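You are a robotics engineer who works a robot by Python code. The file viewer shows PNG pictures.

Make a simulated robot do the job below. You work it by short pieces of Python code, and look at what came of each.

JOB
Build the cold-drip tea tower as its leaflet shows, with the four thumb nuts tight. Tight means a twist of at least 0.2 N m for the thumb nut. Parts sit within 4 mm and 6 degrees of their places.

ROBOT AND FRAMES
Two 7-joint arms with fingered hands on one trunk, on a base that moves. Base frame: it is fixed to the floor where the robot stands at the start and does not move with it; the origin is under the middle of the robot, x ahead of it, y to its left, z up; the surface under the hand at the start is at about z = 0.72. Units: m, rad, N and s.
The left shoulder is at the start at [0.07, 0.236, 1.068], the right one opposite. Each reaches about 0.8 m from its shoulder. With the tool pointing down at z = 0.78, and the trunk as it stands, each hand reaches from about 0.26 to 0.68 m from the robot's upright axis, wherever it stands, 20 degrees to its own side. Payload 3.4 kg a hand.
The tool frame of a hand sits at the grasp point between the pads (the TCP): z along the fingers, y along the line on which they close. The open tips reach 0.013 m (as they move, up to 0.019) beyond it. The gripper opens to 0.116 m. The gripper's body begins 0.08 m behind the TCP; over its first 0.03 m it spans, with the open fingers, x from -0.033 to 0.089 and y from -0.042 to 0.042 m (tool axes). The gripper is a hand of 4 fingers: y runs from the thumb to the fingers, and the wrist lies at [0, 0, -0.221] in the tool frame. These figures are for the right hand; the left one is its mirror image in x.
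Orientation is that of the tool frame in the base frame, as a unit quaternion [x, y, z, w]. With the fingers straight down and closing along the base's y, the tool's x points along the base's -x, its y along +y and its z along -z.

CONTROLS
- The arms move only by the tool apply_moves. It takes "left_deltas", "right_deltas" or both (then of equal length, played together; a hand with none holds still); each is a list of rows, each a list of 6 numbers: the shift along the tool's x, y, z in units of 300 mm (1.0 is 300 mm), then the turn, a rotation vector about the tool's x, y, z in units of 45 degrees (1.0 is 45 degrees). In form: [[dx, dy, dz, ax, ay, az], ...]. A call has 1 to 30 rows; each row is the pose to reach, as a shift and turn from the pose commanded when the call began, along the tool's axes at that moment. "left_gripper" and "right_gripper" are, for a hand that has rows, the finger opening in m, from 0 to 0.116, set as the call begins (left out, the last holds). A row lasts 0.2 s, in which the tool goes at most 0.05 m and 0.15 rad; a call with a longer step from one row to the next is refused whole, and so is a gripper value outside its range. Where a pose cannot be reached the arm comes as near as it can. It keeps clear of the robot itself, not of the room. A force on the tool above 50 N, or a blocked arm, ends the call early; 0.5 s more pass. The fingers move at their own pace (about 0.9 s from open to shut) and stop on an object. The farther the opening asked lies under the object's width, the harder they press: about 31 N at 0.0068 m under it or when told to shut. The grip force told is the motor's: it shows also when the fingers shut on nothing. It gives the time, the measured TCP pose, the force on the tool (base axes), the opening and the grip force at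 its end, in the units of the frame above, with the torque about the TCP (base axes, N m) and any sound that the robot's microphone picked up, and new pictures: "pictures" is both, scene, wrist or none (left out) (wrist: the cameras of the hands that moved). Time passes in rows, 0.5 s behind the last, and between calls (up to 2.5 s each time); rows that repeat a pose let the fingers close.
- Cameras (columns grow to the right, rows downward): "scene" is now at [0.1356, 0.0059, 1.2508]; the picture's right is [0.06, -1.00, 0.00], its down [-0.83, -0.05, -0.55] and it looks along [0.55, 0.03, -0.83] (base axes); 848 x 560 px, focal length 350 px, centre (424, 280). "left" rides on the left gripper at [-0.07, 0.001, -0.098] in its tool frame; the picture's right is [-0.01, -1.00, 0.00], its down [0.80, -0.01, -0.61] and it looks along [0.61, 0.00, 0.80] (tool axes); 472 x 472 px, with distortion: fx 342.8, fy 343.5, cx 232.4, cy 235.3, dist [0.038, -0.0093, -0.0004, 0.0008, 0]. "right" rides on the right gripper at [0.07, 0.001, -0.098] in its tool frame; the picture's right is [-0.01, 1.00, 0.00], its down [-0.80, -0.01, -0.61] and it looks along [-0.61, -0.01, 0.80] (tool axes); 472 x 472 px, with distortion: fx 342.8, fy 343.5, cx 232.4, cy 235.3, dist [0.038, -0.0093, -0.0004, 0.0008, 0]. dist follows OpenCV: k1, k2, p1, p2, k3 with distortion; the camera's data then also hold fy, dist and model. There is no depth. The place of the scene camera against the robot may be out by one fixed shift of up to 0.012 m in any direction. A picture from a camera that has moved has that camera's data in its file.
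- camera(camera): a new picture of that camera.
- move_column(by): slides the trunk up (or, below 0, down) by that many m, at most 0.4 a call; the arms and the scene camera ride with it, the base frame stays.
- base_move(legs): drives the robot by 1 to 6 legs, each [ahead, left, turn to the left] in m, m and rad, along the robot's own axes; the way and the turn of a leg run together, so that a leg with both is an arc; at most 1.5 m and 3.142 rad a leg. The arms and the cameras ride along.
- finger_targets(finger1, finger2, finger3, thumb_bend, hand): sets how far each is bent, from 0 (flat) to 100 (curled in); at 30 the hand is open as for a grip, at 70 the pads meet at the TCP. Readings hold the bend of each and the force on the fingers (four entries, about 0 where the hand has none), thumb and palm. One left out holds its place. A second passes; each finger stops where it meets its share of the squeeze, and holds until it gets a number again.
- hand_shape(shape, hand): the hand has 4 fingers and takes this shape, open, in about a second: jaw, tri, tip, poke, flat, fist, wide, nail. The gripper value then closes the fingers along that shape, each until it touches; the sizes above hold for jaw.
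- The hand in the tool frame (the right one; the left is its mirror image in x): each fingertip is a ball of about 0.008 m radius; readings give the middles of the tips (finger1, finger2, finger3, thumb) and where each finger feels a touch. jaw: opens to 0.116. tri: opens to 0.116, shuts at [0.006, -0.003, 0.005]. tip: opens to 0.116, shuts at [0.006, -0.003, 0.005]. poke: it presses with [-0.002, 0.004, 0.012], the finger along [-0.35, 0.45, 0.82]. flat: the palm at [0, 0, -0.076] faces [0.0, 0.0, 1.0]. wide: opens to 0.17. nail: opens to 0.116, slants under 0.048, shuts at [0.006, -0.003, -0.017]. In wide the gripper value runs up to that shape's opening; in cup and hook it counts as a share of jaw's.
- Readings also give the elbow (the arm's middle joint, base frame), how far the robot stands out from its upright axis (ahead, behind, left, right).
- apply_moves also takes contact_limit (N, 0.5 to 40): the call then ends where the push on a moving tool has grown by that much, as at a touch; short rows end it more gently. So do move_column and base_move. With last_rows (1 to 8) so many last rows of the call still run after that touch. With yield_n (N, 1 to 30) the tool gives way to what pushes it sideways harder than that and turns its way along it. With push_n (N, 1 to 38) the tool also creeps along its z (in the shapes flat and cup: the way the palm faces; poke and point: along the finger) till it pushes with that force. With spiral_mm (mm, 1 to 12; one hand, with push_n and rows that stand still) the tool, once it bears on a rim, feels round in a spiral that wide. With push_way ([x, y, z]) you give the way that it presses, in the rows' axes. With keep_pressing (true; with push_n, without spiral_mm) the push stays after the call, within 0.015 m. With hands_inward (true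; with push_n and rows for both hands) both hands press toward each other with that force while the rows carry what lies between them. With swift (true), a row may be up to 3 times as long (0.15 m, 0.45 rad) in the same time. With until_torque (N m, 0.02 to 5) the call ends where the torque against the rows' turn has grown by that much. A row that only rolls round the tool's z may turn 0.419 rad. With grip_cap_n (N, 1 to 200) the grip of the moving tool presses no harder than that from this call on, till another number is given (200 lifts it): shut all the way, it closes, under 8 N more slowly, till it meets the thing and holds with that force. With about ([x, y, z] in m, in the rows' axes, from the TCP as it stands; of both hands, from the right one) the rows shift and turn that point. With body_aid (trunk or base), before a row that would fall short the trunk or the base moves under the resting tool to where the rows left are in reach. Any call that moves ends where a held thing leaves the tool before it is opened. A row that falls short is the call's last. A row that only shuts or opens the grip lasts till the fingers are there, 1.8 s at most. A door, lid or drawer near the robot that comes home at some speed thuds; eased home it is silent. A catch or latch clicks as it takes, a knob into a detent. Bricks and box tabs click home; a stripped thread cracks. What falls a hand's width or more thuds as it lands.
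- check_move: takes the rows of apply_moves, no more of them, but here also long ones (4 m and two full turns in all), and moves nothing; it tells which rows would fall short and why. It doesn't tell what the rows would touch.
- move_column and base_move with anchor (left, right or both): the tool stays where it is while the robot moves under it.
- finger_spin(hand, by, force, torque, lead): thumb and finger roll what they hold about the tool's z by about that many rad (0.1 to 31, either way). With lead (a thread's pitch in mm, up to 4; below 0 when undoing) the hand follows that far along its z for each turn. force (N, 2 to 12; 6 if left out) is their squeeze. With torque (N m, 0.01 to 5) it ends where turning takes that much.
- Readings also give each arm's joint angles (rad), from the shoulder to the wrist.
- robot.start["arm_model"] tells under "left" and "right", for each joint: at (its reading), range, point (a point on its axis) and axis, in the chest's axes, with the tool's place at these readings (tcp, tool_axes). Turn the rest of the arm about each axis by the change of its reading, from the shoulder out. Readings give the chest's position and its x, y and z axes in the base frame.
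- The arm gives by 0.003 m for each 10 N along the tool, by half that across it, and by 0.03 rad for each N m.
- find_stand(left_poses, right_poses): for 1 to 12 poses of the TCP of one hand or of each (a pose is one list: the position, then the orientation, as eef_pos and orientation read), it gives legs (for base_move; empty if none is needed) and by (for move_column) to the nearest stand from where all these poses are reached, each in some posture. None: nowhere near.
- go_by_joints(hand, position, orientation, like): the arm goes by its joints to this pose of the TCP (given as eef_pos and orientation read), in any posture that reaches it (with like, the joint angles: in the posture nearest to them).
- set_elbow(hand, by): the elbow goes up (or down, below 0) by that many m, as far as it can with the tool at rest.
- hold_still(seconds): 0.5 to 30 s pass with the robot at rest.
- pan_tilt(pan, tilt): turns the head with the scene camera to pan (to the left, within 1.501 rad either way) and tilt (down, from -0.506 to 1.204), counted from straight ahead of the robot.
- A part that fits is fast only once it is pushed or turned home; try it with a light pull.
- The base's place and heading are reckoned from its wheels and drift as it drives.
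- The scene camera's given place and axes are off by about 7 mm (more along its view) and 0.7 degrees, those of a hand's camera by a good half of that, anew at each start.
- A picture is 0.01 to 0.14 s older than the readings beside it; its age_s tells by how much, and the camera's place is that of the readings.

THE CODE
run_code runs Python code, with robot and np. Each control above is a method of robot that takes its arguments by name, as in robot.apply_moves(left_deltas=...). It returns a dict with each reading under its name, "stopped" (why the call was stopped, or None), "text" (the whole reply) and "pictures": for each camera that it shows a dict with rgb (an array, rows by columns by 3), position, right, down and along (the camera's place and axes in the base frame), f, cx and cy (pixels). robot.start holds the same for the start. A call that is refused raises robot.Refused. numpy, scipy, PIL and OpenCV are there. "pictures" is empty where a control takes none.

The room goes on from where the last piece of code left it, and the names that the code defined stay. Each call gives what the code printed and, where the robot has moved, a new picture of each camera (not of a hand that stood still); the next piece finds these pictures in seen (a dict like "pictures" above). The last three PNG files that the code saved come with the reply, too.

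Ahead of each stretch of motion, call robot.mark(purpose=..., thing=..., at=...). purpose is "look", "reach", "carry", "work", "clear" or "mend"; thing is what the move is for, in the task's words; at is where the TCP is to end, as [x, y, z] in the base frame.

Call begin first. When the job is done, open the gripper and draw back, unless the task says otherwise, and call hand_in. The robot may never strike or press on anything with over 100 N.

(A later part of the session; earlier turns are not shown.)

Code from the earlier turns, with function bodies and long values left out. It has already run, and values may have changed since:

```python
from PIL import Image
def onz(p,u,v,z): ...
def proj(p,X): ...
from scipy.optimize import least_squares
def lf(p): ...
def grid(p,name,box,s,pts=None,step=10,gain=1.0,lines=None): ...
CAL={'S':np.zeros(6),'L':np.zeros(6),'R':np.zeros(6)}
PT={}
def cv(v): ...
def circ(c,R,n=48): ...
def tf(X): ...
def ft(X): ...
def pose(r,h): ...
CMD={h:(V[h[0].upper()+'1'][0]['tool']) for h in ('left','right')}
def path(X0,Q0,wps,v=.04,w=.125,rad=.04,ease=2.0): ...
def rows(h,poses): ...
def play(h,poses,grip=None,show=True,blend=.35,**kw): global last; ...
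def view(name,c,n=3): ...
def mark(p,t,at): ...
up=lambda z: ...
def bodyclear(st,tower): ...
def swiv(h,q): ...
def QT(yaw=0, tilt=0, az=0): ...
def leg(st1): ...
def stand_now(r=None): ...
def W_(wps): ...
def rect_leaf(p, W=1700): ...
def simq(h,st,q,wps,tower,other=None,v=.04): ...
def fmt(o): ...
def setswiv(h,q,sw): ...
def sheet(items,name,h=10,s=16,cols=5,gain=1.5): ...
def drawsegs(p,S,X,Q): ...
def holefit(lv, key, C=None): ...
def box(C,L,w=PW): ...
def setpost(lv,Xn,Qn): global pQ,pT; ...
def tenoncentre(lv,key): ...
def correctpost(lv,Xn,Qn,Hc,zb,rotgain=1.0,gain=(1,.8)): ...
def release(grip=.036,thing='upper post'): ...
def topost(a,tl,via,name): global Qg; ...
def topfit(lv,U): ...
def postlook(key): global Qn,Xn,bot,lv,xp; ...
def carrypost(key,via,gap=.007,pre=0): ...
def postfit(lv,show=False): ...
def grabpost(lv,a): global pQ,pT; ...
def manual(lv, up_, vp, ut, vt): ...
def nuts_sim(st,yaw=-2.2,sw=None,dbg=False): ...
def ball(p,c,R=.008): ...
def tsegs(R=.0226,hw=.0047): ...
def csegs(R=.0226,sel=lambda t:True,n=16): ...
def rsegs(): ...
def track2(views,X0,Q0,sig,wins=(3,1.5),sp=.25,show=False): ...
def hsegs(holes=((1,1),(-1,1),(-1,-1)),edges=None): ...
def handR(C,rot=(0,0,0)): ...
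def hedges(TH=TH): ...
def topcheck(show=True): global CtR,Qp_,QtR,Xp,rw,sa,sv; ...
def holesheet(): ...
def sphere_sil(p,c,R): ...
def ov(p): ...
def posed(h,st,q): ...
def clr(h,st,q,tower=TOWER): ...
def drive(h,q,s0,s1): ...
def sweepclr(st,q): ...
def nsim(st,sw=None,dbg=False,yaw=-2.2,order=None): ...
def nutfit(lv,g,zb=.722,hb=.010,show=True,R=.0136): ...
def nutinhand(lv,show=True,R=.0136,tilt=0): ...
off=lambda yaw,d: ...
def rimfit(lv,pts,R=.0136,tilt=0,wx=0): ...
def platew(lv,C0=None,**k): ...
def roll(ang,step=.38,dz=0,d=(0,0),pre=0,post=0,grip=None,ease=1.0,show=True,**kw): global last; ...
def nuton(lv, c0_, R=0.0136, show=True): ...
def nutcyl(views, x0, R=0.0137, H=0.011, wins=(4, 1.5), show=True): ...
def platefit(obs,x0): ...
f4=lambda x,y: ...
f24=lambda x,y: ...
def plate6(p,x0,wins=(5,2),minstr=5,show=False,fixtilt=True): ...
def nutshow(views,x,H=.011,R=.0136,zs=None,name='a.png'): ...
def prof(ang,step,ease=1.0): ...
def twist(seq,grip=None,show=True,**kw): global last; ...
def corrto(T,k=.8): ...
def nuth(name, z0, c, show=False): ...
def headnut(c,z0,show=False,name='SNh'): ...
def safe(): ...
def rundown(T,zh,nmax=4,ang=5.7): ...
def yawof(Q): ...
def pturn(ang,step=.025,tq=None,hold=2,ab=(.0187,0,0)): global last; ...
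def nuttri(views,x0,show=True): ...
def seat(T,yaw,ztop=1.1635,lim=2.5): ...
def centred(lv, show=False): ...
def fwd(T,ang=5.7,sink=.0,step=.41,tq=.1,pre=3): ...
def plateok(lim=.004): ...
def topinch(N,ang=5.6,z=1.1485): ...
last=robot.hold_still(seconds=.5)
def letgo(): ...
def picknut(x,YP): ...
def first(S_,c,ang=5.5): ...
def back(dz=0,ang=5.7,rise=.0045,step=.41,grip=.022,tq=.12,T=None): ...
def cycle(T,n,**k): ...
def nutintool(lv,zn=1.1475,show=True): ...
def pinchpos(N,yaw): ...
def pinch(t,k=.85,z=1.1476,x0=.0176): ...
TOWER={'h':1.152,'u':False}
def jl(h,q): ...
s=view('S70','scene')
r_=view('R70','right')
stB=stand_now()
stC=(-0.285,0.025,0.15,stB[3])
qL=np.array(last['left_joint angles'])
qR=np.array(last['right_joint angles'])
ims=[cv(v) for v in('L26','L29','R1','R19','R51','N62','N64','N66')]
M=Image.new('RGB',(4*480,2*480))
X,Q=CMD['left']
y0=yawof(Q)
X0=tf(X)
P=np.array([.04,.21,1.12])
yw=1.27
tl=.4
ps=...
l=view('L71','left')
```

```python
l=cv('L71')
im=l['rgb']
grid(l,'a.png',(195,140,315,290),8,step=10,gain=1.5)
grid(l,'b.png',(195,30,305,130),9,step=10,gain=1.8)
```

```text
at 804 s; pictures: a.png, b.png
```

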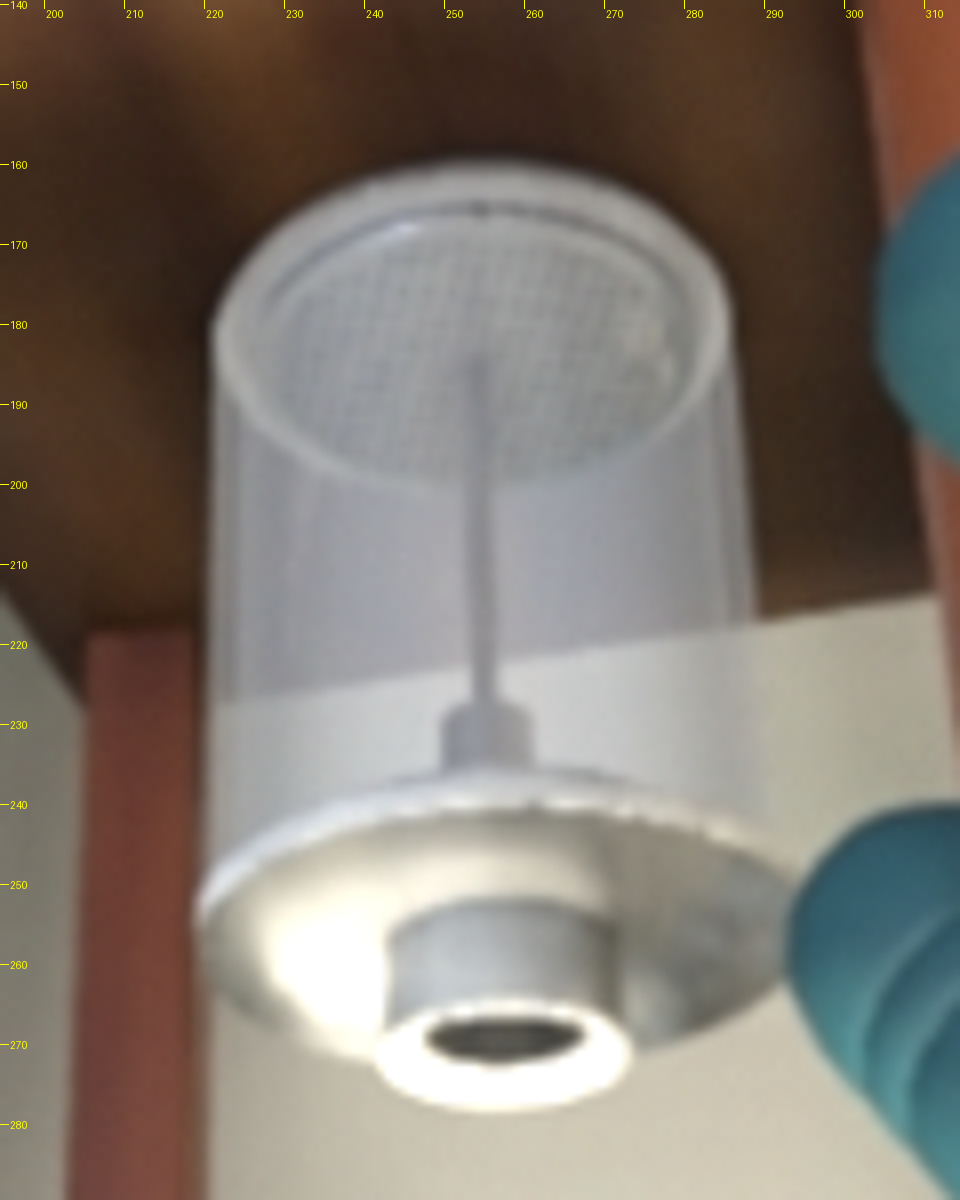

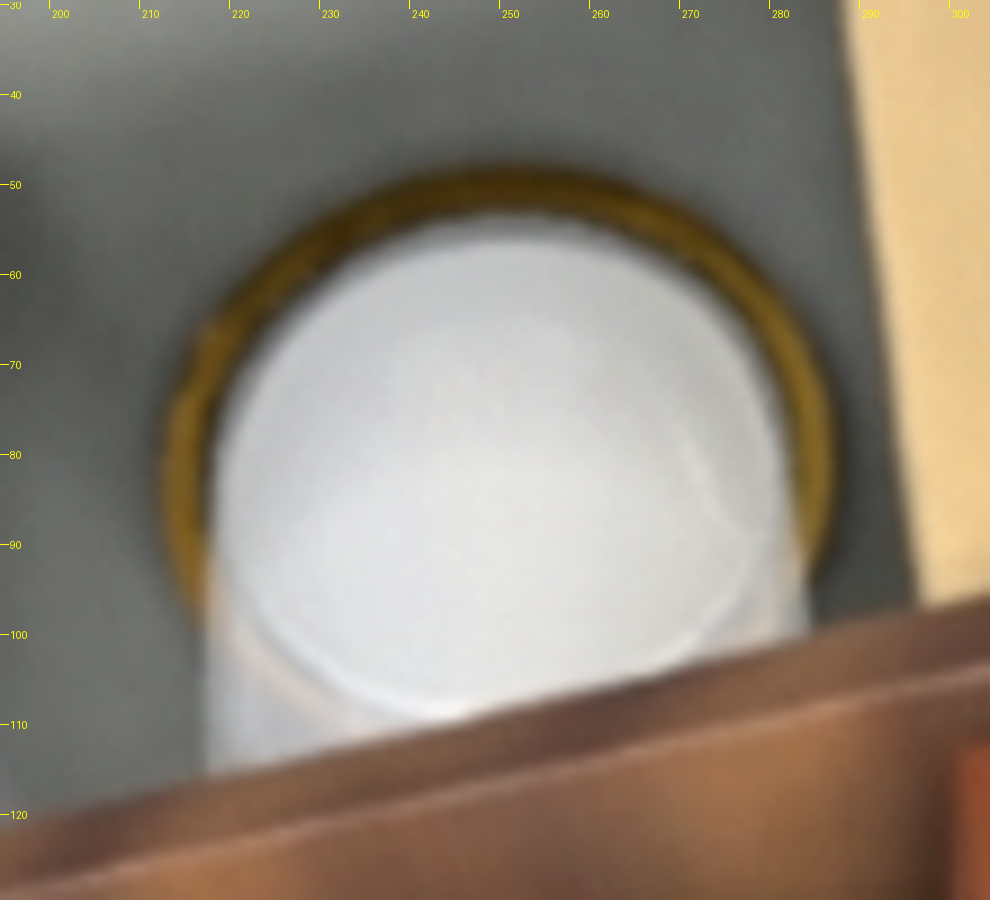

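```python
l=cv('L71')
def fitcirc(p,pts,z,R=None):
    P=np.array([tf(onz(p,u,v,z))[:2] for u,v in pts])
    s=least_squares(lambda x:np.linalg.norm(P-x[:2],axis=1)-(R or x[2]),[0,0,.035]); return s.x.round(4),(s.fun*1e3).round(1)
print('keys',{k:tf(v).round(4) for k,v in PT.items()})
floor=[(221,181),(224,174),(230,167),(240,161.7),(254,159.4),(268,161.3),(278,166.5),(284,173),(286,179)]
for z in(.925,.93,.935): print(z,fitcirc(l,floor,z))
hub=[(241.5,271),(273.3,271),(257,264.3),(257,278.3),(246,266.5),(268,276.3),(246,276),(268,266)]
for z in(1.042,1.044,1.046): print(z,fitcirc(l,hub,z))
hole=[(235.3,361.5),(284,361.5),(260,357.2),(260,365.7)]
print(fitcirc(l,hole,1.131))
sq=lambda z:proj(l,np.array([ft([a*.095,b*.095,z]) for a,b in((1,1),(1,-1),(-1,-1),(-1,1),(1,1))]))
grid(l,'a.png',(120,0,400,420),3.2,step=20,gain=1.5,lines=[sq(1.131),sq(.93),proj(l,np.array([ft([0,0,z]) for z in(.74,1.131)])),proj(l,circ(ft([0,0,.93]),.037)),proj(l,circ(ft([0,0,1.131]),.0226))])
```

```text
keys {'bFL': array([0.0742, 0.075 , 0.748 ]), 'bFR': array([ 0.0742, -0.0749,  0.7479]), 'bNL': array([-0.0757,  0.075 ,  0.7479]), 'bNR': array([-0.0757, -0.0749,  0.7479]), 'fk': array([0.1658, 0.2386, 0.8059]), 'fs': array([0.1663, 0.24  , 0.7272]), 'l1': array([-0.069 ,  0.4234,  0.9412]), 'l2': array([-0.0068,  0.423 ,  0.9412]), 'l3': array([0.0551, 0.423 , 0.9412]), 'l4': array([0.1173, 0.4231, 0.9412]), 'lfTL': array([0.2631, 0.0621, 0.9847]), 'lk': array([-0.0695, -0.1549,  0.7565]), 'mFL': array([0.4123, 0.3156, 0.7487]), 'mFR': array([0.4013, 0.1662, 0.7487]), 'mNL': array([0.2628, 0.3266, 0.7488]), 'mNR': array([0.2518, 0.1772, 0.7488]), 'n1': array([0.2384, 0.4053, 0.7321]), 'n2': array([0.1967, 0.3473, 0.7307]), 'tFL': array([ 0.0595, -0.2318,  0.7488]), 'tFR': array([ 0.0588, -0.3818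,  0.7487]), 'tNL': array([-0.0905, -0.2312,  0.7487]), 'tNR': array([-0.0912, -0.3812,  0.7487]), 'u1': array([-0.0688,  0.3532,  0.9438]), 'u2': array([-0.0065,  0.3535,  0.9436]), 'u3': array([0.0548, 0.3529, 0.9437]), 'u4': array([0.1168, 0.353 , 0.9437]), 'cyl': array([ 0.3897, -0.183 ,  0.885 ]), 'glb': array([ 0.3846, -0.3096,  0.8983]), 'hub': array([0.408 , 0.0345, 0.742 ]), 'lfTR': array([ 0.2635, -0.3594,  0.9841]), 'n4': array([0.183 , 0.2148, 0.7345]), 'rkFL': array([ 0.4542, -0.1276,  0.7807]), 'tC': array([-0.0159, -0.3065,  0.7487])}
0.925 (array([-0.0006, -0.0051,  0.0387]), array([ 0.4, -0.8, -0.1,  0.4,  0.4,  0.1, -0.6, -0.3,  0.4]))
0.93 (array([0.0007, 0.0011, 0.0379]), array([ 0.4, -0.8, -0.1,  0.4,  0.4,  0.1, -0.6, -0.3,  0.4]))
0.935 (array([0.0021, 0.0073, 0.0372]), array([ 0.4, -0.7, -0.1,  0.4,  0.4,  0.1, -0.6, -0.3,  0.4]))
1.042 (array([-0.0001, -0.0072,  0.0174]), array([-0.6, -0.9,  0.8,  1.1,  0.4,  0.2, -0.7, -0.2]))
1.044 (array([ 0.0009, -0.0026,  0.0172]), array([-0.6, -0.9,  0.8,  1. ,  0.4,  0.2, -0.7, -0.2]))
1.046 (array([0.0018, 0.0019, 0.0169]), array([-0.6, -0.9,  0.8,  1. ,  0.4,  0.2, -0.7, -0.2]))
(array([-0.0016, -0.0081,  0.0224]), array([-0.1, -0.1,  0.1,  0.1]))
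at 804 s; pictures: a.png
```

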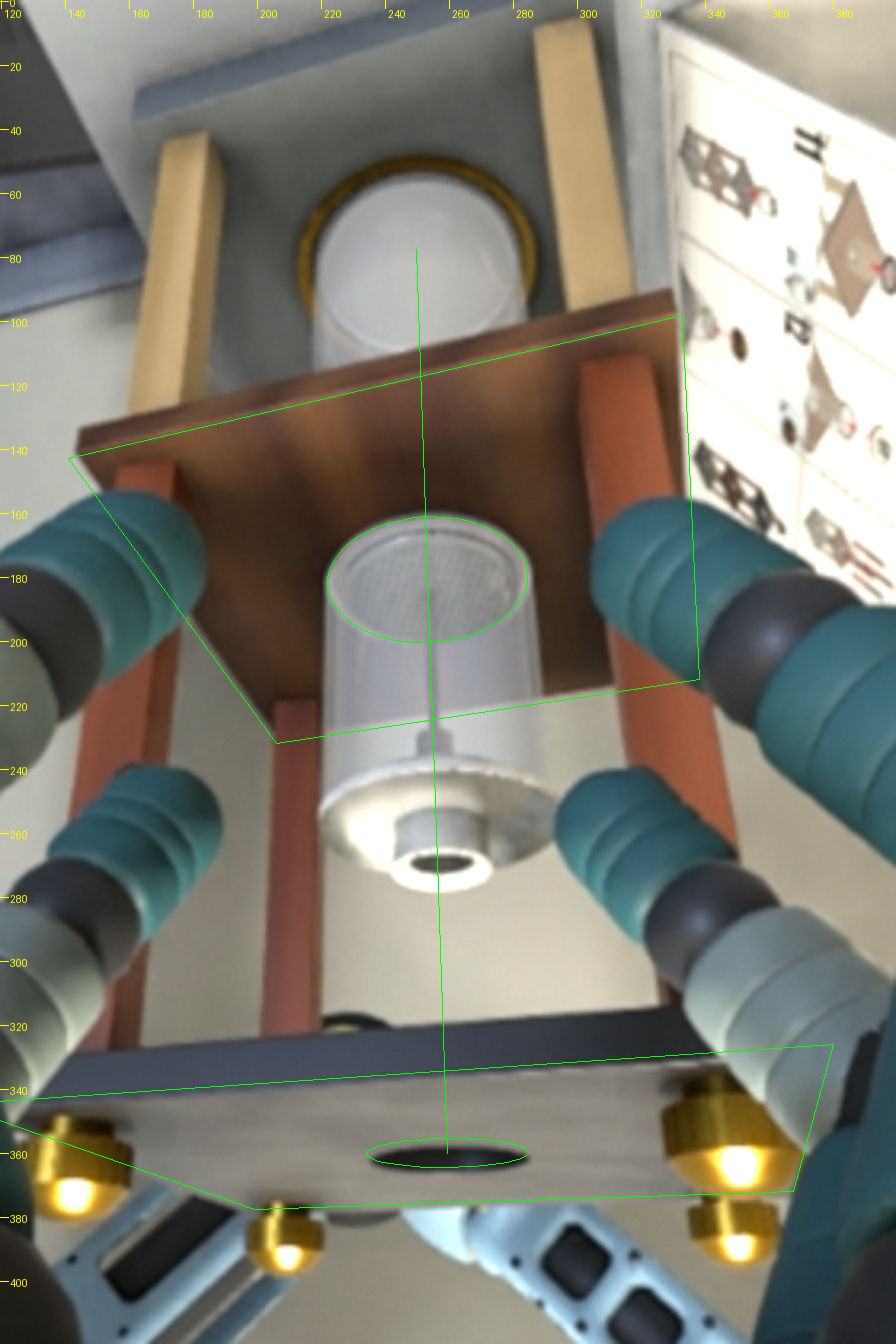

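```python
stB=stand_now(); qL=np.array(last['left_joint angles']); qR=np.array(last['right_joint angles'])
G=np.array([.386,-.309,.893])
for st in [(-.285,.025,.15),(-.285,-.01,.15),(-.288,-.02,.2),(-.292,-.03,.25),(-.292,-.05,.25),(-.295,-.05,.3),(-.295,-.07,.3)]:
    s1=(*st,stB[3]); bc=bodyclear(s1,TOWER)
    print(st,'body',{k:round(float(v),3) for k,v in bc.items() if v<.1},'R',drive('right',qR,stB,s1),'L',drive('left',qL,stB,s1),'hand',posed('right',s1,qR)[0].round(3),'S',posed('right',s1,qR)[2][0].round(3))
    for yw,tl in((-.9,0),(-.9,.06),(-1.4,0)):
        Qg=QT(yw,tl,-.15)
        q1,o1=simq('right',s1,qR,[(G+[0,0,.10],Qg)],TOWER); q2,o2=simq('right',s1,q1,[(G,Qg)],TOWER)
        print('    ',yw,tl,'|',fmt(o1),'|',fmt(o2),q2.round(2),'sw %.2f'%swiv('right',q2))
```

```text
(-0.285, 0.025, 0.15) body {'chest_tower': 0.042, 'legs': 0.094} R {'wallR': 0.024, 'leaflet': 0.044, 'tower': 0.048} L {'tower': 0.078} hand [ 0.363 -0.102  1.068] S [-0.18  -0.199  1.245]
     -0.9 0 | err 0.000 jl 0.12  | err 0.006 jl 0.20  [ 1.2   0.34  0.01  0.24  0.11 -1.44 -0.85] sw -1.45
     -0.9 0.06 | err 0.000 jl 0.14  | err 0.000 jl 0.30  [ 1.08  0.34  0.04  0.45  0.12 -1.49 -0.84] sw -1.45
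     -1.4 0 | err 0.000 jl 0.12 wallF 0.043 | err 0.006 jl 0.20 wallF 0.043 [ 1.2   0.32  0.14  0.24 -0.02 -1.44 -0.37] sw -1.58
(-0.285, -0.01, 0.15) body {'chest_tower': 0.048, 'legs': 0.069} R {'wallR': 0.024, 'leaflet': 0.044} L {'tower': 0.078} hand [ 0.363 -0.137  1.068] S [-0.18  -0.234  1.245]
     -0.9 0 | err 0.000 jl 0.12  | err 0.002 jl 0.22  [ 1.19  0.28 -0.    0.25  0.1  -1.46 -0.79] sw -1.46
     -0.9 0.06 | err 0.000 jl 0.13  | err 0.000 jl 0.26  [ 1.01  0.28  0.03  0.57  0.11 -1.55 -0.77] sw -1.45
     -1.4 0 | err 0.000 jl 0.11 wallF 0.043 | err 0.002 jl 0.22 wallF 0.043 [ 1.19  0.26  0.13  0.25 -0.03 -1.46 -0.31] sw -1.60
(-0.288, -0.02, 0.2) body {'chest_tower': 0.047, 'legs': 0.067, 'basewall': 0.099} R {'wallF': 0.079, 'wallR': 0.024, 'leaflet': 0.044, 'tower': 0.072} L {'tower': 0.078} hand [ 0.366 -0.114  1.068] S [-0.172 -0.239  1.245]
     -0.9 0 | err 0.000 jl 0.09  | err 0.000 jl 0.23  [ 1.06  0.32  0.05  0.47  0.11 -1.56 -0.77] sw -1.46
     -0.9 0.06 | err 0.000 jl 0.11  | err 0.000 jl 0.22  [ 0.93  0.31  0.08  0.7   0.12 -1.61 -0.76] sw -1.45
     -1.4 0 | err 0.000 jl 0.08 wallF 0.043 | err 0.000 jl 0.23 wallF 0.043 [ 1.07  0.28  0.18  0.47 -0.03 -1.56 -0.3 ] sw -1.60
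(-0.292, -0.03, 0.25) body {'chest_tower': 0.047, 'legs': 0.066, 'basewall': 0.083} R {'wallF': 0.079, 'wallR': 0.024, 'leaflet': 0.044, 'tower': 0.064} L {'tower': 0.078} hand [ 0.366 -0.091  1.068] S [-0.166 -0.243  1.245]
     -0.9 0 | err 0.000 jl 0.07  | err 0.000 jl 0.19  [ 0.97  0.35  0.09  0.61  0.11 -1.63 -0.76] sw -1.45
     -0.9 0.06 | err 0.000 jl 0.08  | err 0.000 jl 0.18  [ 0.87  0.34  0.12  0.79  0.12 -1.64 -0.75] sw -1.45
     -1.4 0 | err 0.000 jl 0.06 wallF 0.043 | err 0.000 jl 0.18 wallF 0.043 [ 0.98  0.3   0.23  0.61 -0.03 -1.63 -0.3 ] sw -1.60
(-0.292, -0.05, 0.25) body {'chest_tower': 0.05, 'legs': 0.047, 'basewall': 0.063} R {'wallF': 0.079, 'wallR': 0.024, 'leaflet': 0.044} L {'tower': 0.078} hand [ 0.366 -0.111  1.068] S [-0.166 -0.263  1.245]
     -0.9 0 | err 0.000 jl 0.06 wallR 0.039 | err 0.000 jl 0.18 wallR 0.040 [ 0.96  0.32  0.08  0.65  0.11 -1.64 -0.72] sw -1.46
     -0.9 0.06 | err 0.000 jl 0.08 wallR 0.038 | err 0.000 jl 0.17 wallR 0.039 [ 0.86  0.31  0.11  0.81  0.11 -1.65 -0.71] sw -1.46
     -1.4 0 | err 0.000 jl 0.06 wallF 0.043 | err 0.000 jl 0.17 wallF 0.043 [ 0.97  0.27  0.22  0.65 -0.04 -1.64 -0.27] sw -1.61
(-0.295, -0.05, 0.3) body {'chest_tower': 0.051, 'legs': 0.054, 'basewall': 0.056} R {'wallF': 0.08, 'wallR': 0.024, 'leaflet': 0.044, 'tower': 0.065} L {'tower': 0.078} hand [ 0.365 -0.079  1.068] S [-0.158 -0.257  1.245]
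     -0.9 0 | err 0.000 jl 0.04 wallR 0.042 | err 0.000 jl 0.14 wallR 0.042 [ 0.89  0.36  0.14  0.74  0.11 -1.68 -0.73] sw -1.45
     -0.9 0.06 | err 0.000 jl 0.06 wallR 0.041 | err 0.000 jl 0.15 wallR 0.041 [ 0.81  0.35  0.16  0.89  0.11 -1.68 -0.72] sw -1.45
     -1.4 0 | err 0.000 jl 0.04 wallF 0.043 | err 0.000 jl 0.14 wallF 0.043 [ 0.91  0.31  0.27  0.74 -0.04 -1.68 -0.28] sw -1.61
(-0.295, -0.07, 0.3) body {'chest_tower': 0.054, 'legs': 0.035, 'basewall': 0.036} R {'wallF': 0.08, 'wallR': 0.024, 'leaflet': 0.044} L {'tower': 0.078} hand [ 0.365 -0.099  1.068] S [-0.158 -0.277  1.245]
     -0.9 0 | err 0.000 jl 0.04 wallR 0.032 | err 0.000 jl 0.13 wallR 0.032 [ 0.89  0.33  0.13  0.76  0.1  -1.69 -0.69] sw -1.46
     -0.9 0.06 | err 0.000 jl 0.06 wallR 0.031 | err 0.000 jl 0.14 wallR 0.031 [ 0.81  0.32  0.15  0.9   0.1  -1.69 -0.68] sw -1.46
     -1.4 0 | err 0.000 jl 0.03 wallF 0.043 | err 0.000 jl 0.13 wallF 0.043 [ 0.9   0.27  0.26  0.76 -0.04 -1.69 -0.25] sw -1.62
at 804 s; pictures: none, as the robot has not moved
```

```python
stC=(-.288,-.02,.2,stB[3]); Qg=QT(-.9,0,0)
q1,o=simq('right',stC,qR,[(G+[0,0,.07],Qg),(G,Qg),(G+[0,0,.10],Qg)],TOWER); print(fmt(o),q1.round(2))
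stC2=(*stC[:3],1.428)
TW2={'h':1.152,'u':False,'c':1.275}
for D in [(-.40,.17,.2),(-.40,.17,.1),(-.38,.17,.15),(-.42,.19,.15),(-.40,.14,.2)]:
    sD=(*D,1.428); X,Q,(S,E,W)=posed('right',sD,q1); yw=np.arctan2(*Q.apply([-1,0,0])[[1,0]])
    print(D,'body',{k:round(float(v),3) for k,v in bodyclear(sD,TOWER).items() if v<.1},'R',drive('right',q1,stC2,sD),'L',drive('left',qL,stC2,sD),'hand',X.round(3),'S',S.round(3),'Lhand',posed('left',sD,qL)[0].round(3))
    for sw in(0.3,.7):
        q2=setswiv('right',q1,sw); Qp=QT(yw)
        q3,o=simq('right',sD,q2,[(np.array([X[0]-.08,X[1]+.03,1.335]),Qp),(np.array([0,0,1.335]),Qp),(np.array([0,0,1.245]),Qp)],TOWER); print('   sw',sw,q2.round(2),fmt(o),q3.round(2),'E',posed('right',sD,q3)[2][1].round(3))
        for yl in(-1.57,-3.0,0):
            Ql=QT(yl,.2,1.57)
            q4,o=simq('right',sD,q3,[(np.array([0,0,1.30]),Qp),(np.array([-.03,-.19,1.29]),QT((yw+yl)/2)),(np.array([-.07,-.19,1.0]),Ql),(np.array([-.07,-.155,.757]),Ql)],TW2); print('      lid',yl,fmt(o),q4.round(2),'E',posed('right',sD,q4)[2][1].round(3))
```

```text
err 0.000 jl 0.14  [ 1.11  0.33  0.04  0.72  0.11 -1.86 -0.76]
(-0.4, 0.17, 0.2) body {'legs': 0.097} R {'wallF': 0.047, 'wallR': 0.046} L {} hand [ 0.274 -0.119  1.176] S [-0.284 -0.049  1.428] Lhand [-0.107  0.469  1.307]
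   sw 0.3 [ 1.64  0.69 -1.92  0.72  1.84 -1.42 -0.47] err 0.000 jl 0.21  [ 2.07  1.26 -1.96  2.31  1.74 -1.54  0.55] E [-0.135 -0.276  1.471]
      lid -1.57 err 0.000 jl 0.03 wallR 0.012 tower -0.012 glass 0.037 [ 0.59  0.92 -1.96  1.09  2.12 -0.21 -0.08] E [-0.151 -0.228  1.268]
      lid -3.0 err 0.000 jl 0.04 wallR 0.012 tower 0.024 [ 0.59  0.92 -1.96  1.09  2.12 -0.21  1.35] E [-0.151 -0.228  1.268]
      lid 0 err 0.000 jl 0.04 wallR 0.011 tower 0.024 [ 0.59  0.92 -1.96  1.09  2.12 -0.21 -1.65] E [-0.151 -0.228  1.268]
   sw 0.7 [ 1.8   0.61 -2.39  0.72  2.23 -1.3  -0.53] err 0.000 jl 0.02  [ 2.61  1.08 -2.55  2.31  1.89 -1.3   0.49] E [-0.147 -0.26   1.539]
      lid -1.57 err 0.000 jl 0.01 wallR 0.013 tower -0.012 glass 0.037 [ 0.59  0.92 -1.96  1.09  2.13 -0.21 -0.08] E [-0.151 -0.228  1.268]
      lid -3.0 err 0.000 jl 0.02 wallR 0.013 tower 0.024 [ 0.59  0.92 -1.96  1.09  2.12 -0.21  1.35] E [-0.151 -0.228  1.268]
      lid 0 err 0.000 jl 0.01 wallR 0.013 tower 0.024 [ 0.59  0.92 -1.96  1.09  2.13 -0.21 -1.65] E [-0.151 -0.228  1.268]
(-0.4, 0.17, 0.1) body {'legs': 0.084} R {'wallF': 0.047, 'wallR': 0.046} L {} hand [ 0.242 -0.185  1.176] S [-0.307 -0.059  1.428] Lhand [-0.079  0.439  1.307]
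   sw 0.3 [ 1.64  0.69 -1.92  0.72  1.84 -1.42 -0.47] err 0.000 jl 0.28  [ 2.03  1.07 -1.94  2.21  1.77 -1.48  0.62] E [-0.142 -0.271  1.488]
      lid -1.57 err 0.000 jl 0.00 wallR 0.000 tower -0.012 glass 0.037 [ 0.71  0.82 -2.06  1.04  2.1  -0.26 -0.05] E [-0.166 -0.228  1.263]
      lid -3.0 err 0.000 jl 0.03 wallR 0.000 tower 0.024 [ 0.7   0.82 -2.05  1.04  2.09 -0.27  1.39] E [-0.166 -0.228  1.263]
      lid 0 err 0.000 jl 0.03 wallR 0.000 tower 0.024 [ 0.7   0.82 -2.06  1.04  2.09 -0.27 -1.62] E [-0.166 -0.228  1.263]
   sw 0.7 [ 1.8   0.61 -2.39  0.72  2.23 -1.3  -0.53] err 0.000 jl 0.06  [ 2.54  0.84 -2.51  2.21  2.01 -1.16  0.51] E [-0.16  -0.238  1.576]
      lid -1.57 err 0.000 jl 0.00 wallR 0.002 tower -0.012 glass 0.037 [ 0.7   0.82 -2.06  1.04  2.1  -0.27 -0.05] E [-0.166 -0.228  1.263]
      lid -3.0 err 0.000 jl 0.00 wallR 0.001 tower 0.024 [ 0.7   0.82 -2.06  1.04  2.1  -0.27  1.38] E [-0.166 -0.228  1.263]
      lid 0 err 0.000 jl 0.00 wallR 0.002 tower 0.024 [ 0.7   0.82 -2.06  1.04  2.09 -0.27 -1.62] E [-0.166 -0.228  1.263]
(-0.38, 0.17, 0.15) body {'legs': 0.071} R {'wallF': 0.047, 'wallR': 0.046} L {} hand [ 0.279 -0.152  1.176] S [-0.275 -0.054  1.428] Lhand [-0.073  0.454  1.307]
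   sw 0.3 [ 1.64  0.69 -1.92  0.72  1.84 -1.42 -0.47] err 0.000 jl 0.18  [ 2.06  1.2  -1.95  2.34  1.76 -1.51  0.63] E [-0.126 -0.28   1.478]
      lid -1.57 err 0.000 jl 0.02 wallR 0.006 tower -0.012 glass 0.037 [ 0.64  0.9  -2.03  1.13  2.   -0.19  0.04] E [-0.144 -0.235  1.269]
      lid -3.0 err 0.000 jl 0.03 wallR 0.006 tower 0.024 [ 0.64  0.9  -2.03  1.13  2.   -0.19  1.47] E [-0.144 -0.236  1.268]
      lid 0 err 0.000 jl 0.03 wallR 0.006 tower 0.024 [ 0.64  0.9  -2.03  1.13  2.   -0.19 -1.53] E [-0.144 -0.236  1.268]
   sw 0.7 [ 1.8   0.61 -2.39  0.72  2.23 -1.3  -0.53] err 0.000 jl 0.05  [ 2.59  1.01 -2.51  2.34  1.92 -1.25  0.56] E [-0.14  -0.259  1.552]
      lid -1.57 err 0.000 jl 0.02 wallR 0.005 tower -0.012 glass 0.037 [ 0.64  0.9  -2.03  1.13  2.   -0.19  0.04] E [-0.144 -0.235  1.268]
      lid -3.0 err 0.000 jl 0.01 wallR 0.006 tower 0.024 [ 0.64  0.9  -2.03  1.13  2.   -0.19  1.47] E [-0.144 -0.236  1.268]
      lid 0 err 0.000 jl 0.01 wallR 0.006 tower 0.024 [ 0.64  0.9  -2.03  1.13  2.01 -0.19 -1.53] E [-0.143 -0.235  1.269]
(-0.42, 0.19, 0.15) body {} R {'wallF': 0.047, 'wallR': 0.046} L {} hand [ 0.239 -0.132  1.176] S [-0.315 -0.034  1.428] Lhand [-0.113  0.474  1.307]
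   sw 0.3 [ 1.64  0.69 -1.92  0.72  1.84 -1.42 -0.47] err 0.000 jl 0.28  [ 2.04  1.2  -1.96  2.19  1.74 -1.52  0.49] E [-0.165 -0.259  1.475]
      lid -1.57 err 0.000 jl 0.03 wallR 0.026 tower -0.012 glass 0.037 [ 0.65  0.85 -1.99  0.94  2.33 -0.32 -0.3 ] E [-0.177 -0.203  1.261]
      lid -3.0 err 0.000 jl 0.05 wallR 0.026 tower 0.024 [ 0.65  0.85 -1.98  0.94  2.33 -0.32  1.13] E [-0.177 -0.203  1.261]
      lid 0 err 0.000 jl 0.04 wallR 0.026 tower 0.024 [ 0.64  0.85 -1.98  0.94  2.33 -0.32 -1.87] E [-0.177 -0.203  1.261]
   sw 0.7 [ 1.8   0.61 -2.39  0.72  2.23 -1.3  -0.53] err 0.000 jl 0.04  [ 2.55  1.01 -2.53  2.19  1.92 -1.27  0.42] E [-0.175 -0.239  1.547]
      lid -1.57 err 0.000 jl 0.03 wallR 0.026 tower -0.012 glass 0.037 [ 0.65  0.85 -1.99  0.94  2.34 -0.32 -0.3 ] E [-0.176 -0.203  1.261]
      lid -3.0 err 0.000 jl 0.00 wallR 0.026 tower 0.024 [ 0.65  0.85 -1.99  0.94  2.34 -0.32  1.12] E [-0.176 -0.203  1.261]
      lid 0 err 0.000 jl 0.00 wallR 0.026 tower 0.024 [ 0.65  0.85 -1.99  0.94  2.34 -0.32 -1.88] E [-0.176 -0.203  1.261]
(-0.4, 0.14, 0.2) body {} R {'wallF': 0.047, 'wallR': 0.046} L {} hand [ 0.274 -0.149  1.176] S [-0.284 -0.079  1.428] Lhand [-0.107  0.439  1.307]
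   sw 0.3 [ 1.64  0.69 -1.92  0.72  1.84 -1.42 -0.47] err 0.000 jl 0.23  [ 2.05  1.13 -1.94  2.28  1.77 -1.5   0.63] E [-0.111 -0.285  1.484]
      lid -1.57 err 0.001 jl 0.00 wallR -0.019 tower -0.012 glass 0.037 [ 0.69  0.87 -2.11  1.16  1.91 -0.16  0.24] E [-0.135 -0.246  1.269]
      lid -3.0 err 0.000 jl 0.03 wallR -0.019 tower 0.024 [ 0.69  0.87 -2.11  1.16  1.92 -0.15  1.66] E [-0.135 -0.246  1.269]
      lid 0 err 0.001 jl 0.02 wallR -0.019 tower 0.024 [ 0.69  0.87 -2.11  1.16  1.91 -0.16 -1.33] E [-0.135 -0.246  1.269]
   sw 0.7 [ 1.8   0.61 -2.39  0.72  2.23 -1.3  -0.53] err 0.000 jl 0.03  [ 2.59  0.9  -2.54  2.28  1.98 -1.18  0.53] E [-0.131 -0.257  1.571]
      lid -1.57 err 0.084 jl 0.00 wallR -0.019 tower -0.012 glass 0.037 [ 0.69  0.87 -2.11  1.16  1.91 -0.16  0.24] E [-0.135 -0.246  1.269]
      lid -3.0 err 0.000 jl 0.00 wallR -0.018 tower 0.024 [ 0.69  0.87 -2.11  1.16  1.91 -0.15  1.66] E [-0.135 -0.246  1.269]
      lid 0 err 0.000 jl 0.00 wallR -0.019 tower 0.024 [ 0.69  0.87 -2.1   1.16  1.9  -0.16 -1.33] E [-0.135 -0.247  1.269]
at 804 s; pictures: none, as the robot has not moved
```

```python
mark('reach','glass globe',ft([.366,-.114,1.068]))
robot.pan_tilt(pan=-.55,tilt=.95)
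s=view('S71','scene')
lg=leg(stC); print(lg)
last=robot.base_move(legs=[lg]); print(last['stopped']); print(last['text'][-900:])
for h in('left','right'): CMD[h]=pose(last,h)
print(stand_now())
s=view('S72','scene'); r_=view('R72','right'); l=view('L72','left')
print(plate6(cv('S71'),[0,-.001,1.13,0])); print(plate6(s,[0,-.001,1.13,0],wins=(10,5,2)))
sheet([(s,k) for k in('lk','lfTL','lfTR','rkFL','glb')]+[(cv('S71'),k) for k in('lk','lfTL','lfTR','rkFL','glb')],'a.png',h=12,s=14,gain=1.3)
```

```text
[0.04405370710644426, -0.05255214910750256, 0.3486757051162369]
None
075, -1.555, -2.496]
left_elbow: [0.1779, 0.5359, 1.2532]
right_eef_pos: [0.7165, -0.158, 1.0655]
right_orientation: [-0.073, 0.945, 0.011, 0.319]
right_wrist_force: [0.3, 0.2, -0.2]
right_ft_torque: [-0.01, 0.02, 0.0]
right_finger_gap: 0.0303
right_grip_force: 0.0
right_shape: jaw
right_bend: [60.0, 60.0, 60.0, 60.0]
right_finger forces: [0.0, 0.1, 0.1, 0.0, 0.0, 0.1]
right_fingertips: [[0.0186, 0.023, 0.004], [-0.019, 0.0229, 0.0045], [-0.0195, -0.0233, 0.0053], [0.0187, -0.023, 0.0051]]
right_joint angles: [0.668, 0.279, -0.241, 1.752, 0.309, -1.689, -1.37]
right_elbow: [0.3601, -0.264, 1.0538]
trunk travel left (down, up): [-0.752, 0.188]
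robot x, y, heading: [0.0831, 0.0266, 0.057]
stands out: [0.652, 0.263, 0.573, 0.367]
chest position: [0.0878, 0.0253, 1.2447]
chest axes: [[0.9982, 0.0592, -0.0015], [-0.0592, 0.9982, -0.0012], [0.0015, 0.0013, 1.0]]
head pan, tilt: [-0.548, 0.948]
(np.float64(-0.28832639152084), np.float64(-0.01862118300543125), np.float64(0.19831171730268968), 1.2447)
plate6 [ 0.002   0.0007  1.1311 -0.0015] [12, 1, 22, 3] 2
[ 0.002   0.0007  1.1311 -0.0015]
plate6 [ 0.002  -0.0079  1.1311 -0.0066] [18, 20, 22, 15] 15
[ 0.002  -0.0079  1.1311 -0.0066]
at 807 s; pictures: scene, right, left, t.png, a.png
```

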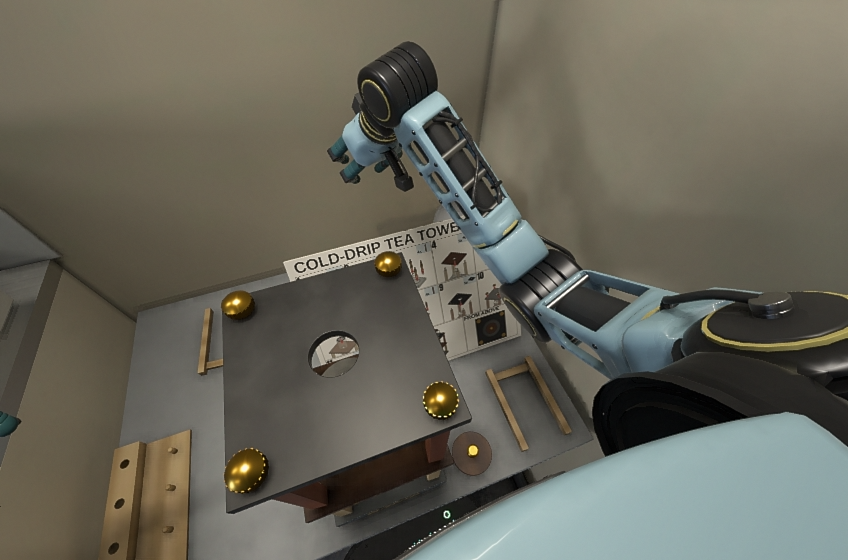

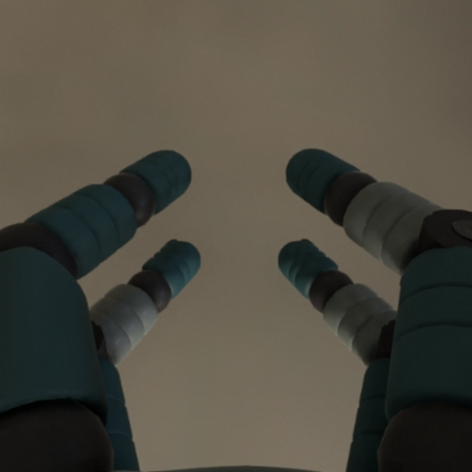

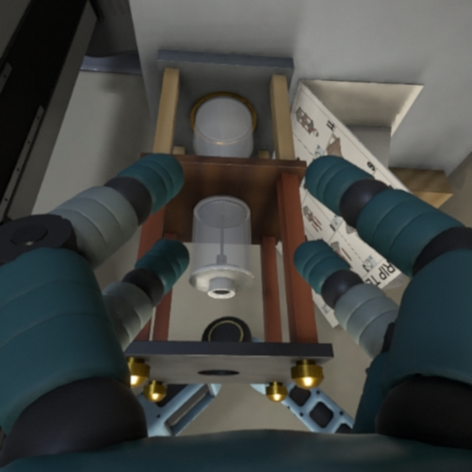

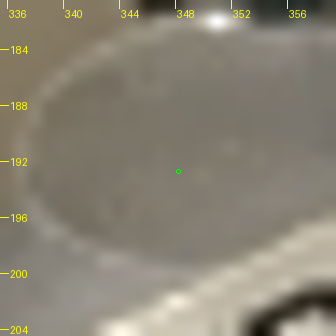

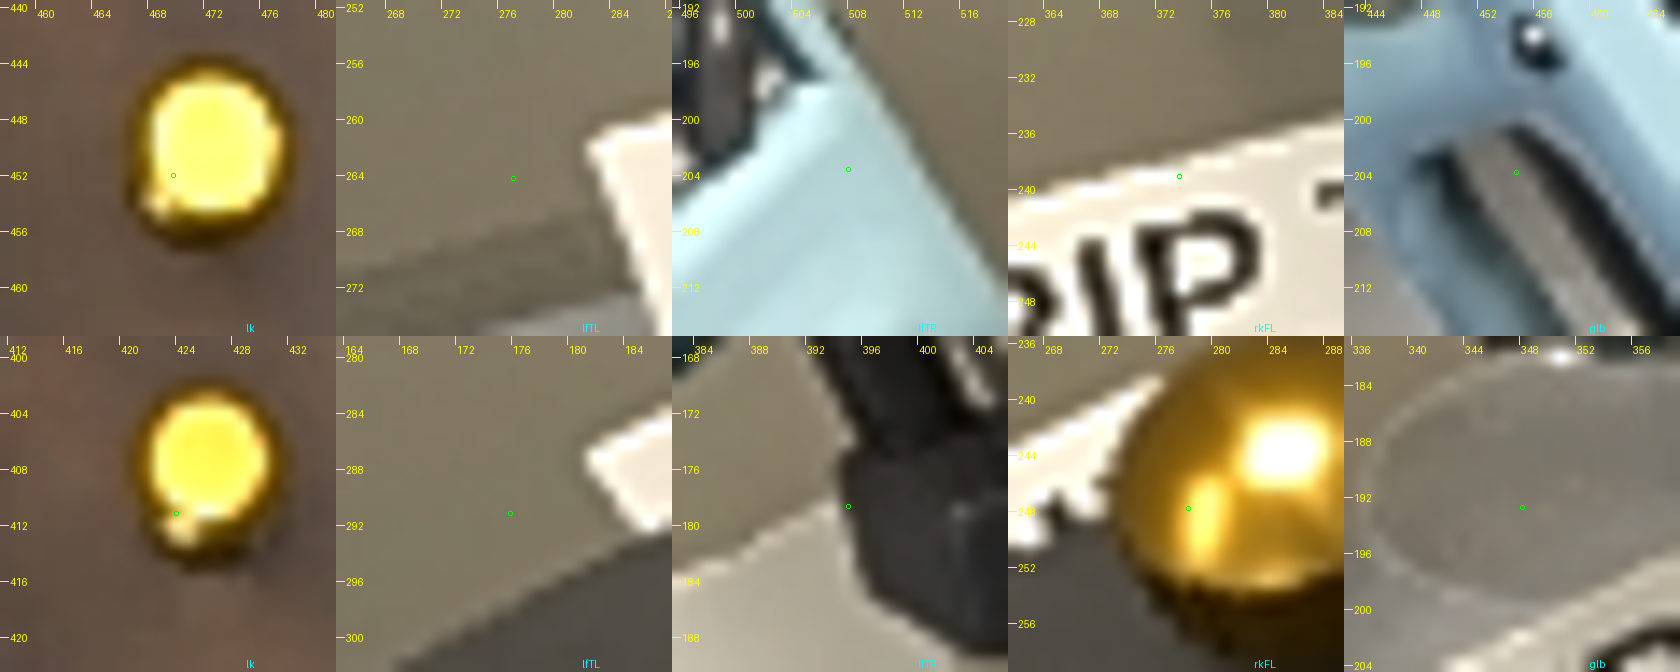

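```python
print(CAL)
grid(cv('S71'),'a.png',(100,130,640,520),3,step=20,gain=1.3)
grid(cv('S72'),'b.png',(90,190,630,560),3,step=20,gain=1.3)
```

```text
{'S': array([ 0.0009, -0.0015,  0.0054,  0.0102, -0.0011,  0.0028]), 'L': array([-0.0044, -0.0015, -0.0052, -0.0041,  0.0075, -0.0001]), 'R': array([-0.0023, -0.001 ,  0.0017,  0.0002, -0.0014, -0.0008])}
at 807 s; pictures: a.png, b.png
```

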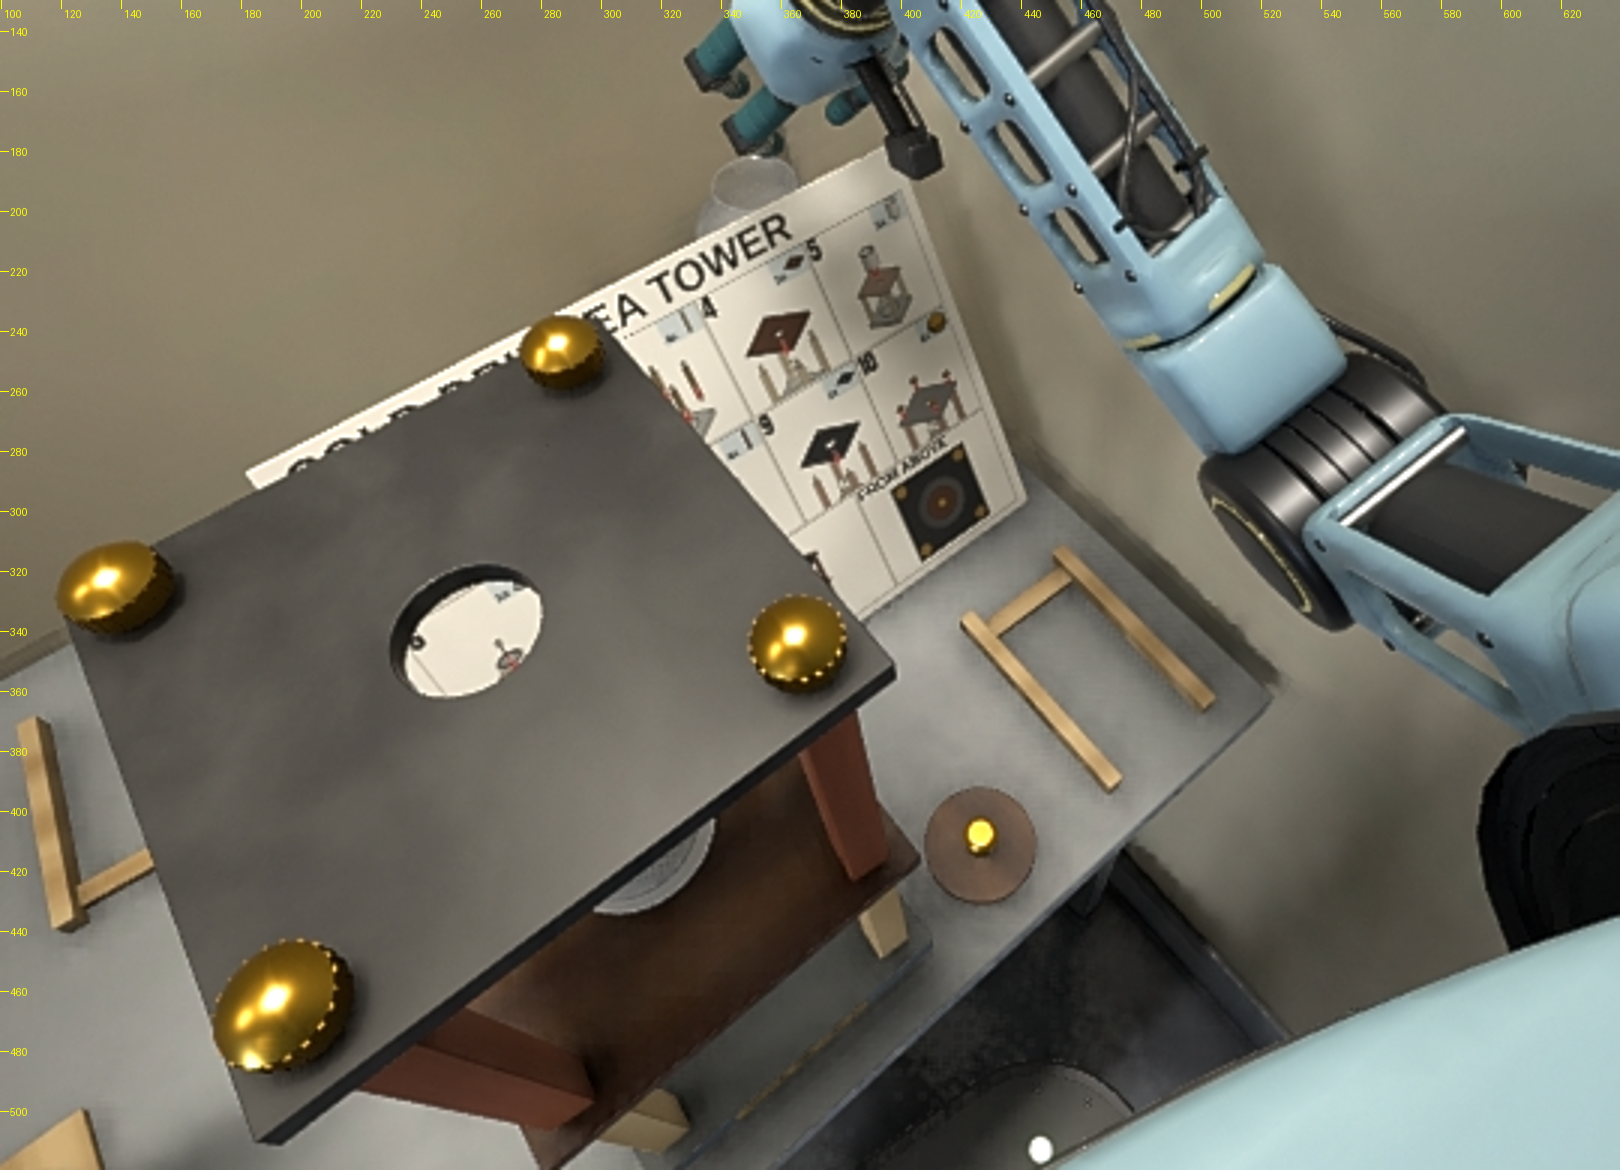

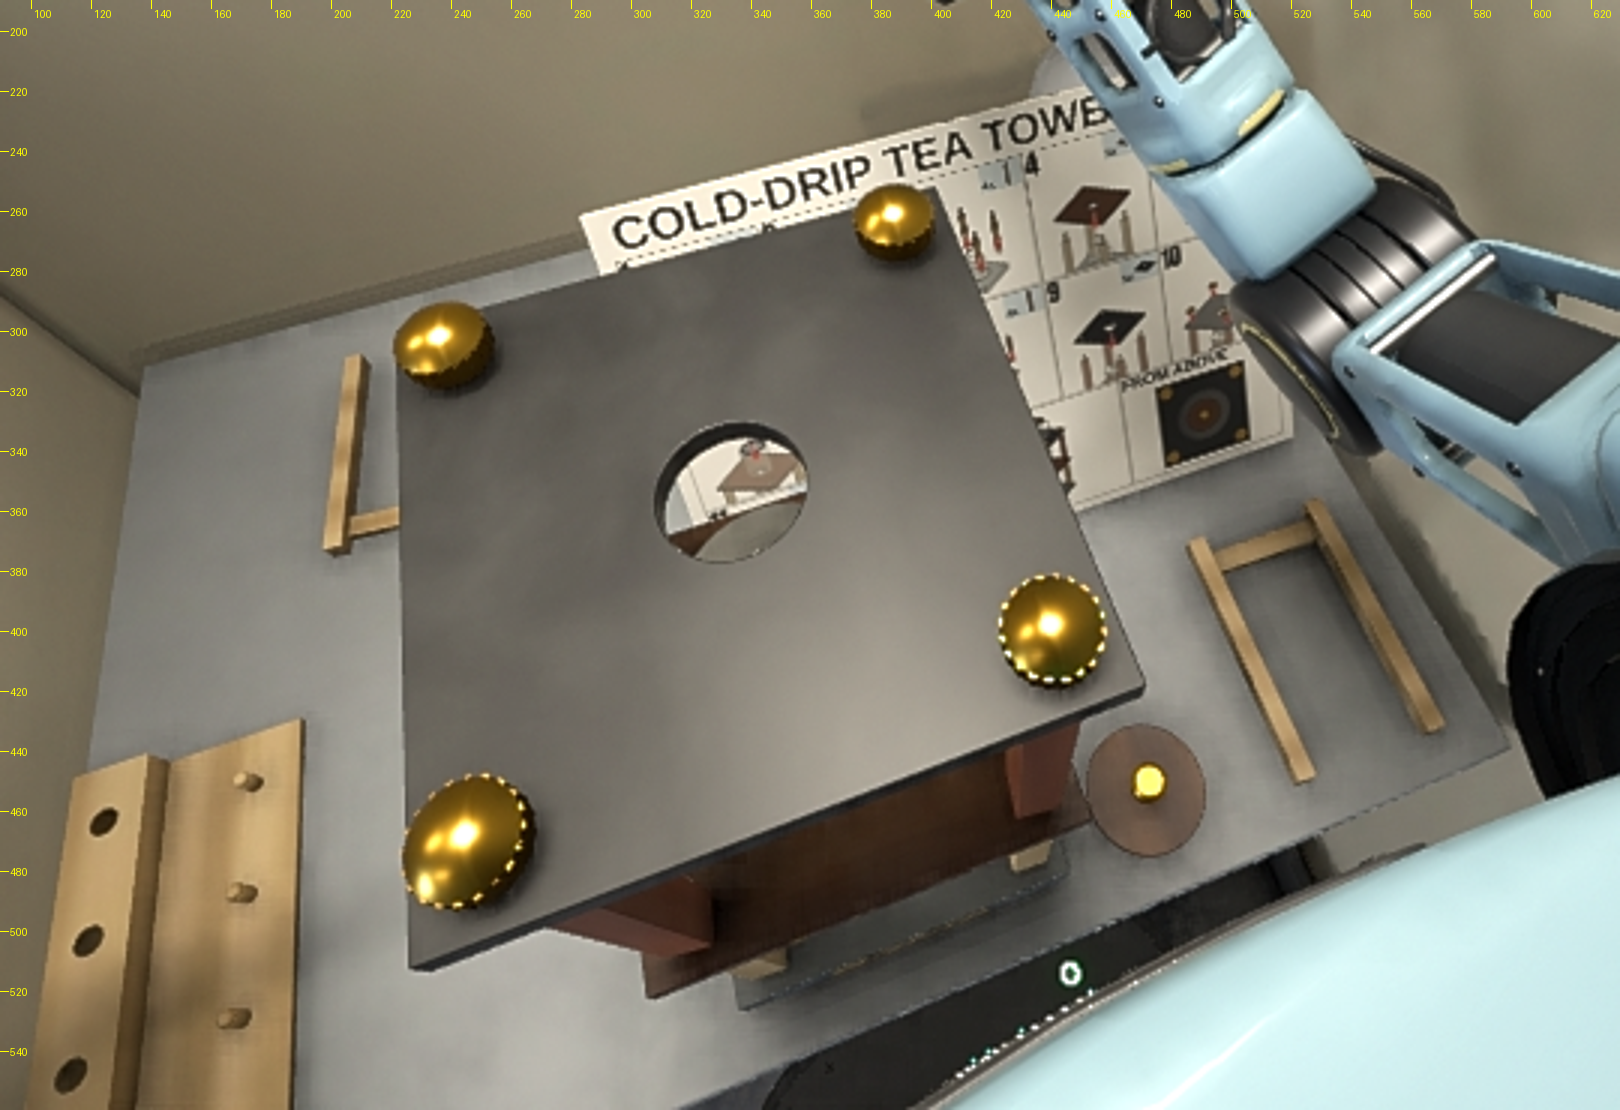

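```python
PT['pNL']=ft([-.095,.0936,1.1303]); PT['pNR']=ft([-.095,-.0964,1.1303]); PT['pFR']=ft([.095,-.0964,1.1303])
sheet([(cv('S70'),k) for k in('lk','lfTL','lfTR','pNL','pNR')]+[(cv('S71'),k) for k in('lk','lfTL','pFR','pNL','pNR')]+[(cv('S72'),k) for k in('lk','lfTL','pFR','pNL','pNR')],'a.png',h=12,s=14,gain=1.5)
```

```text
at 807 s; pictures: t.png, a.png
```

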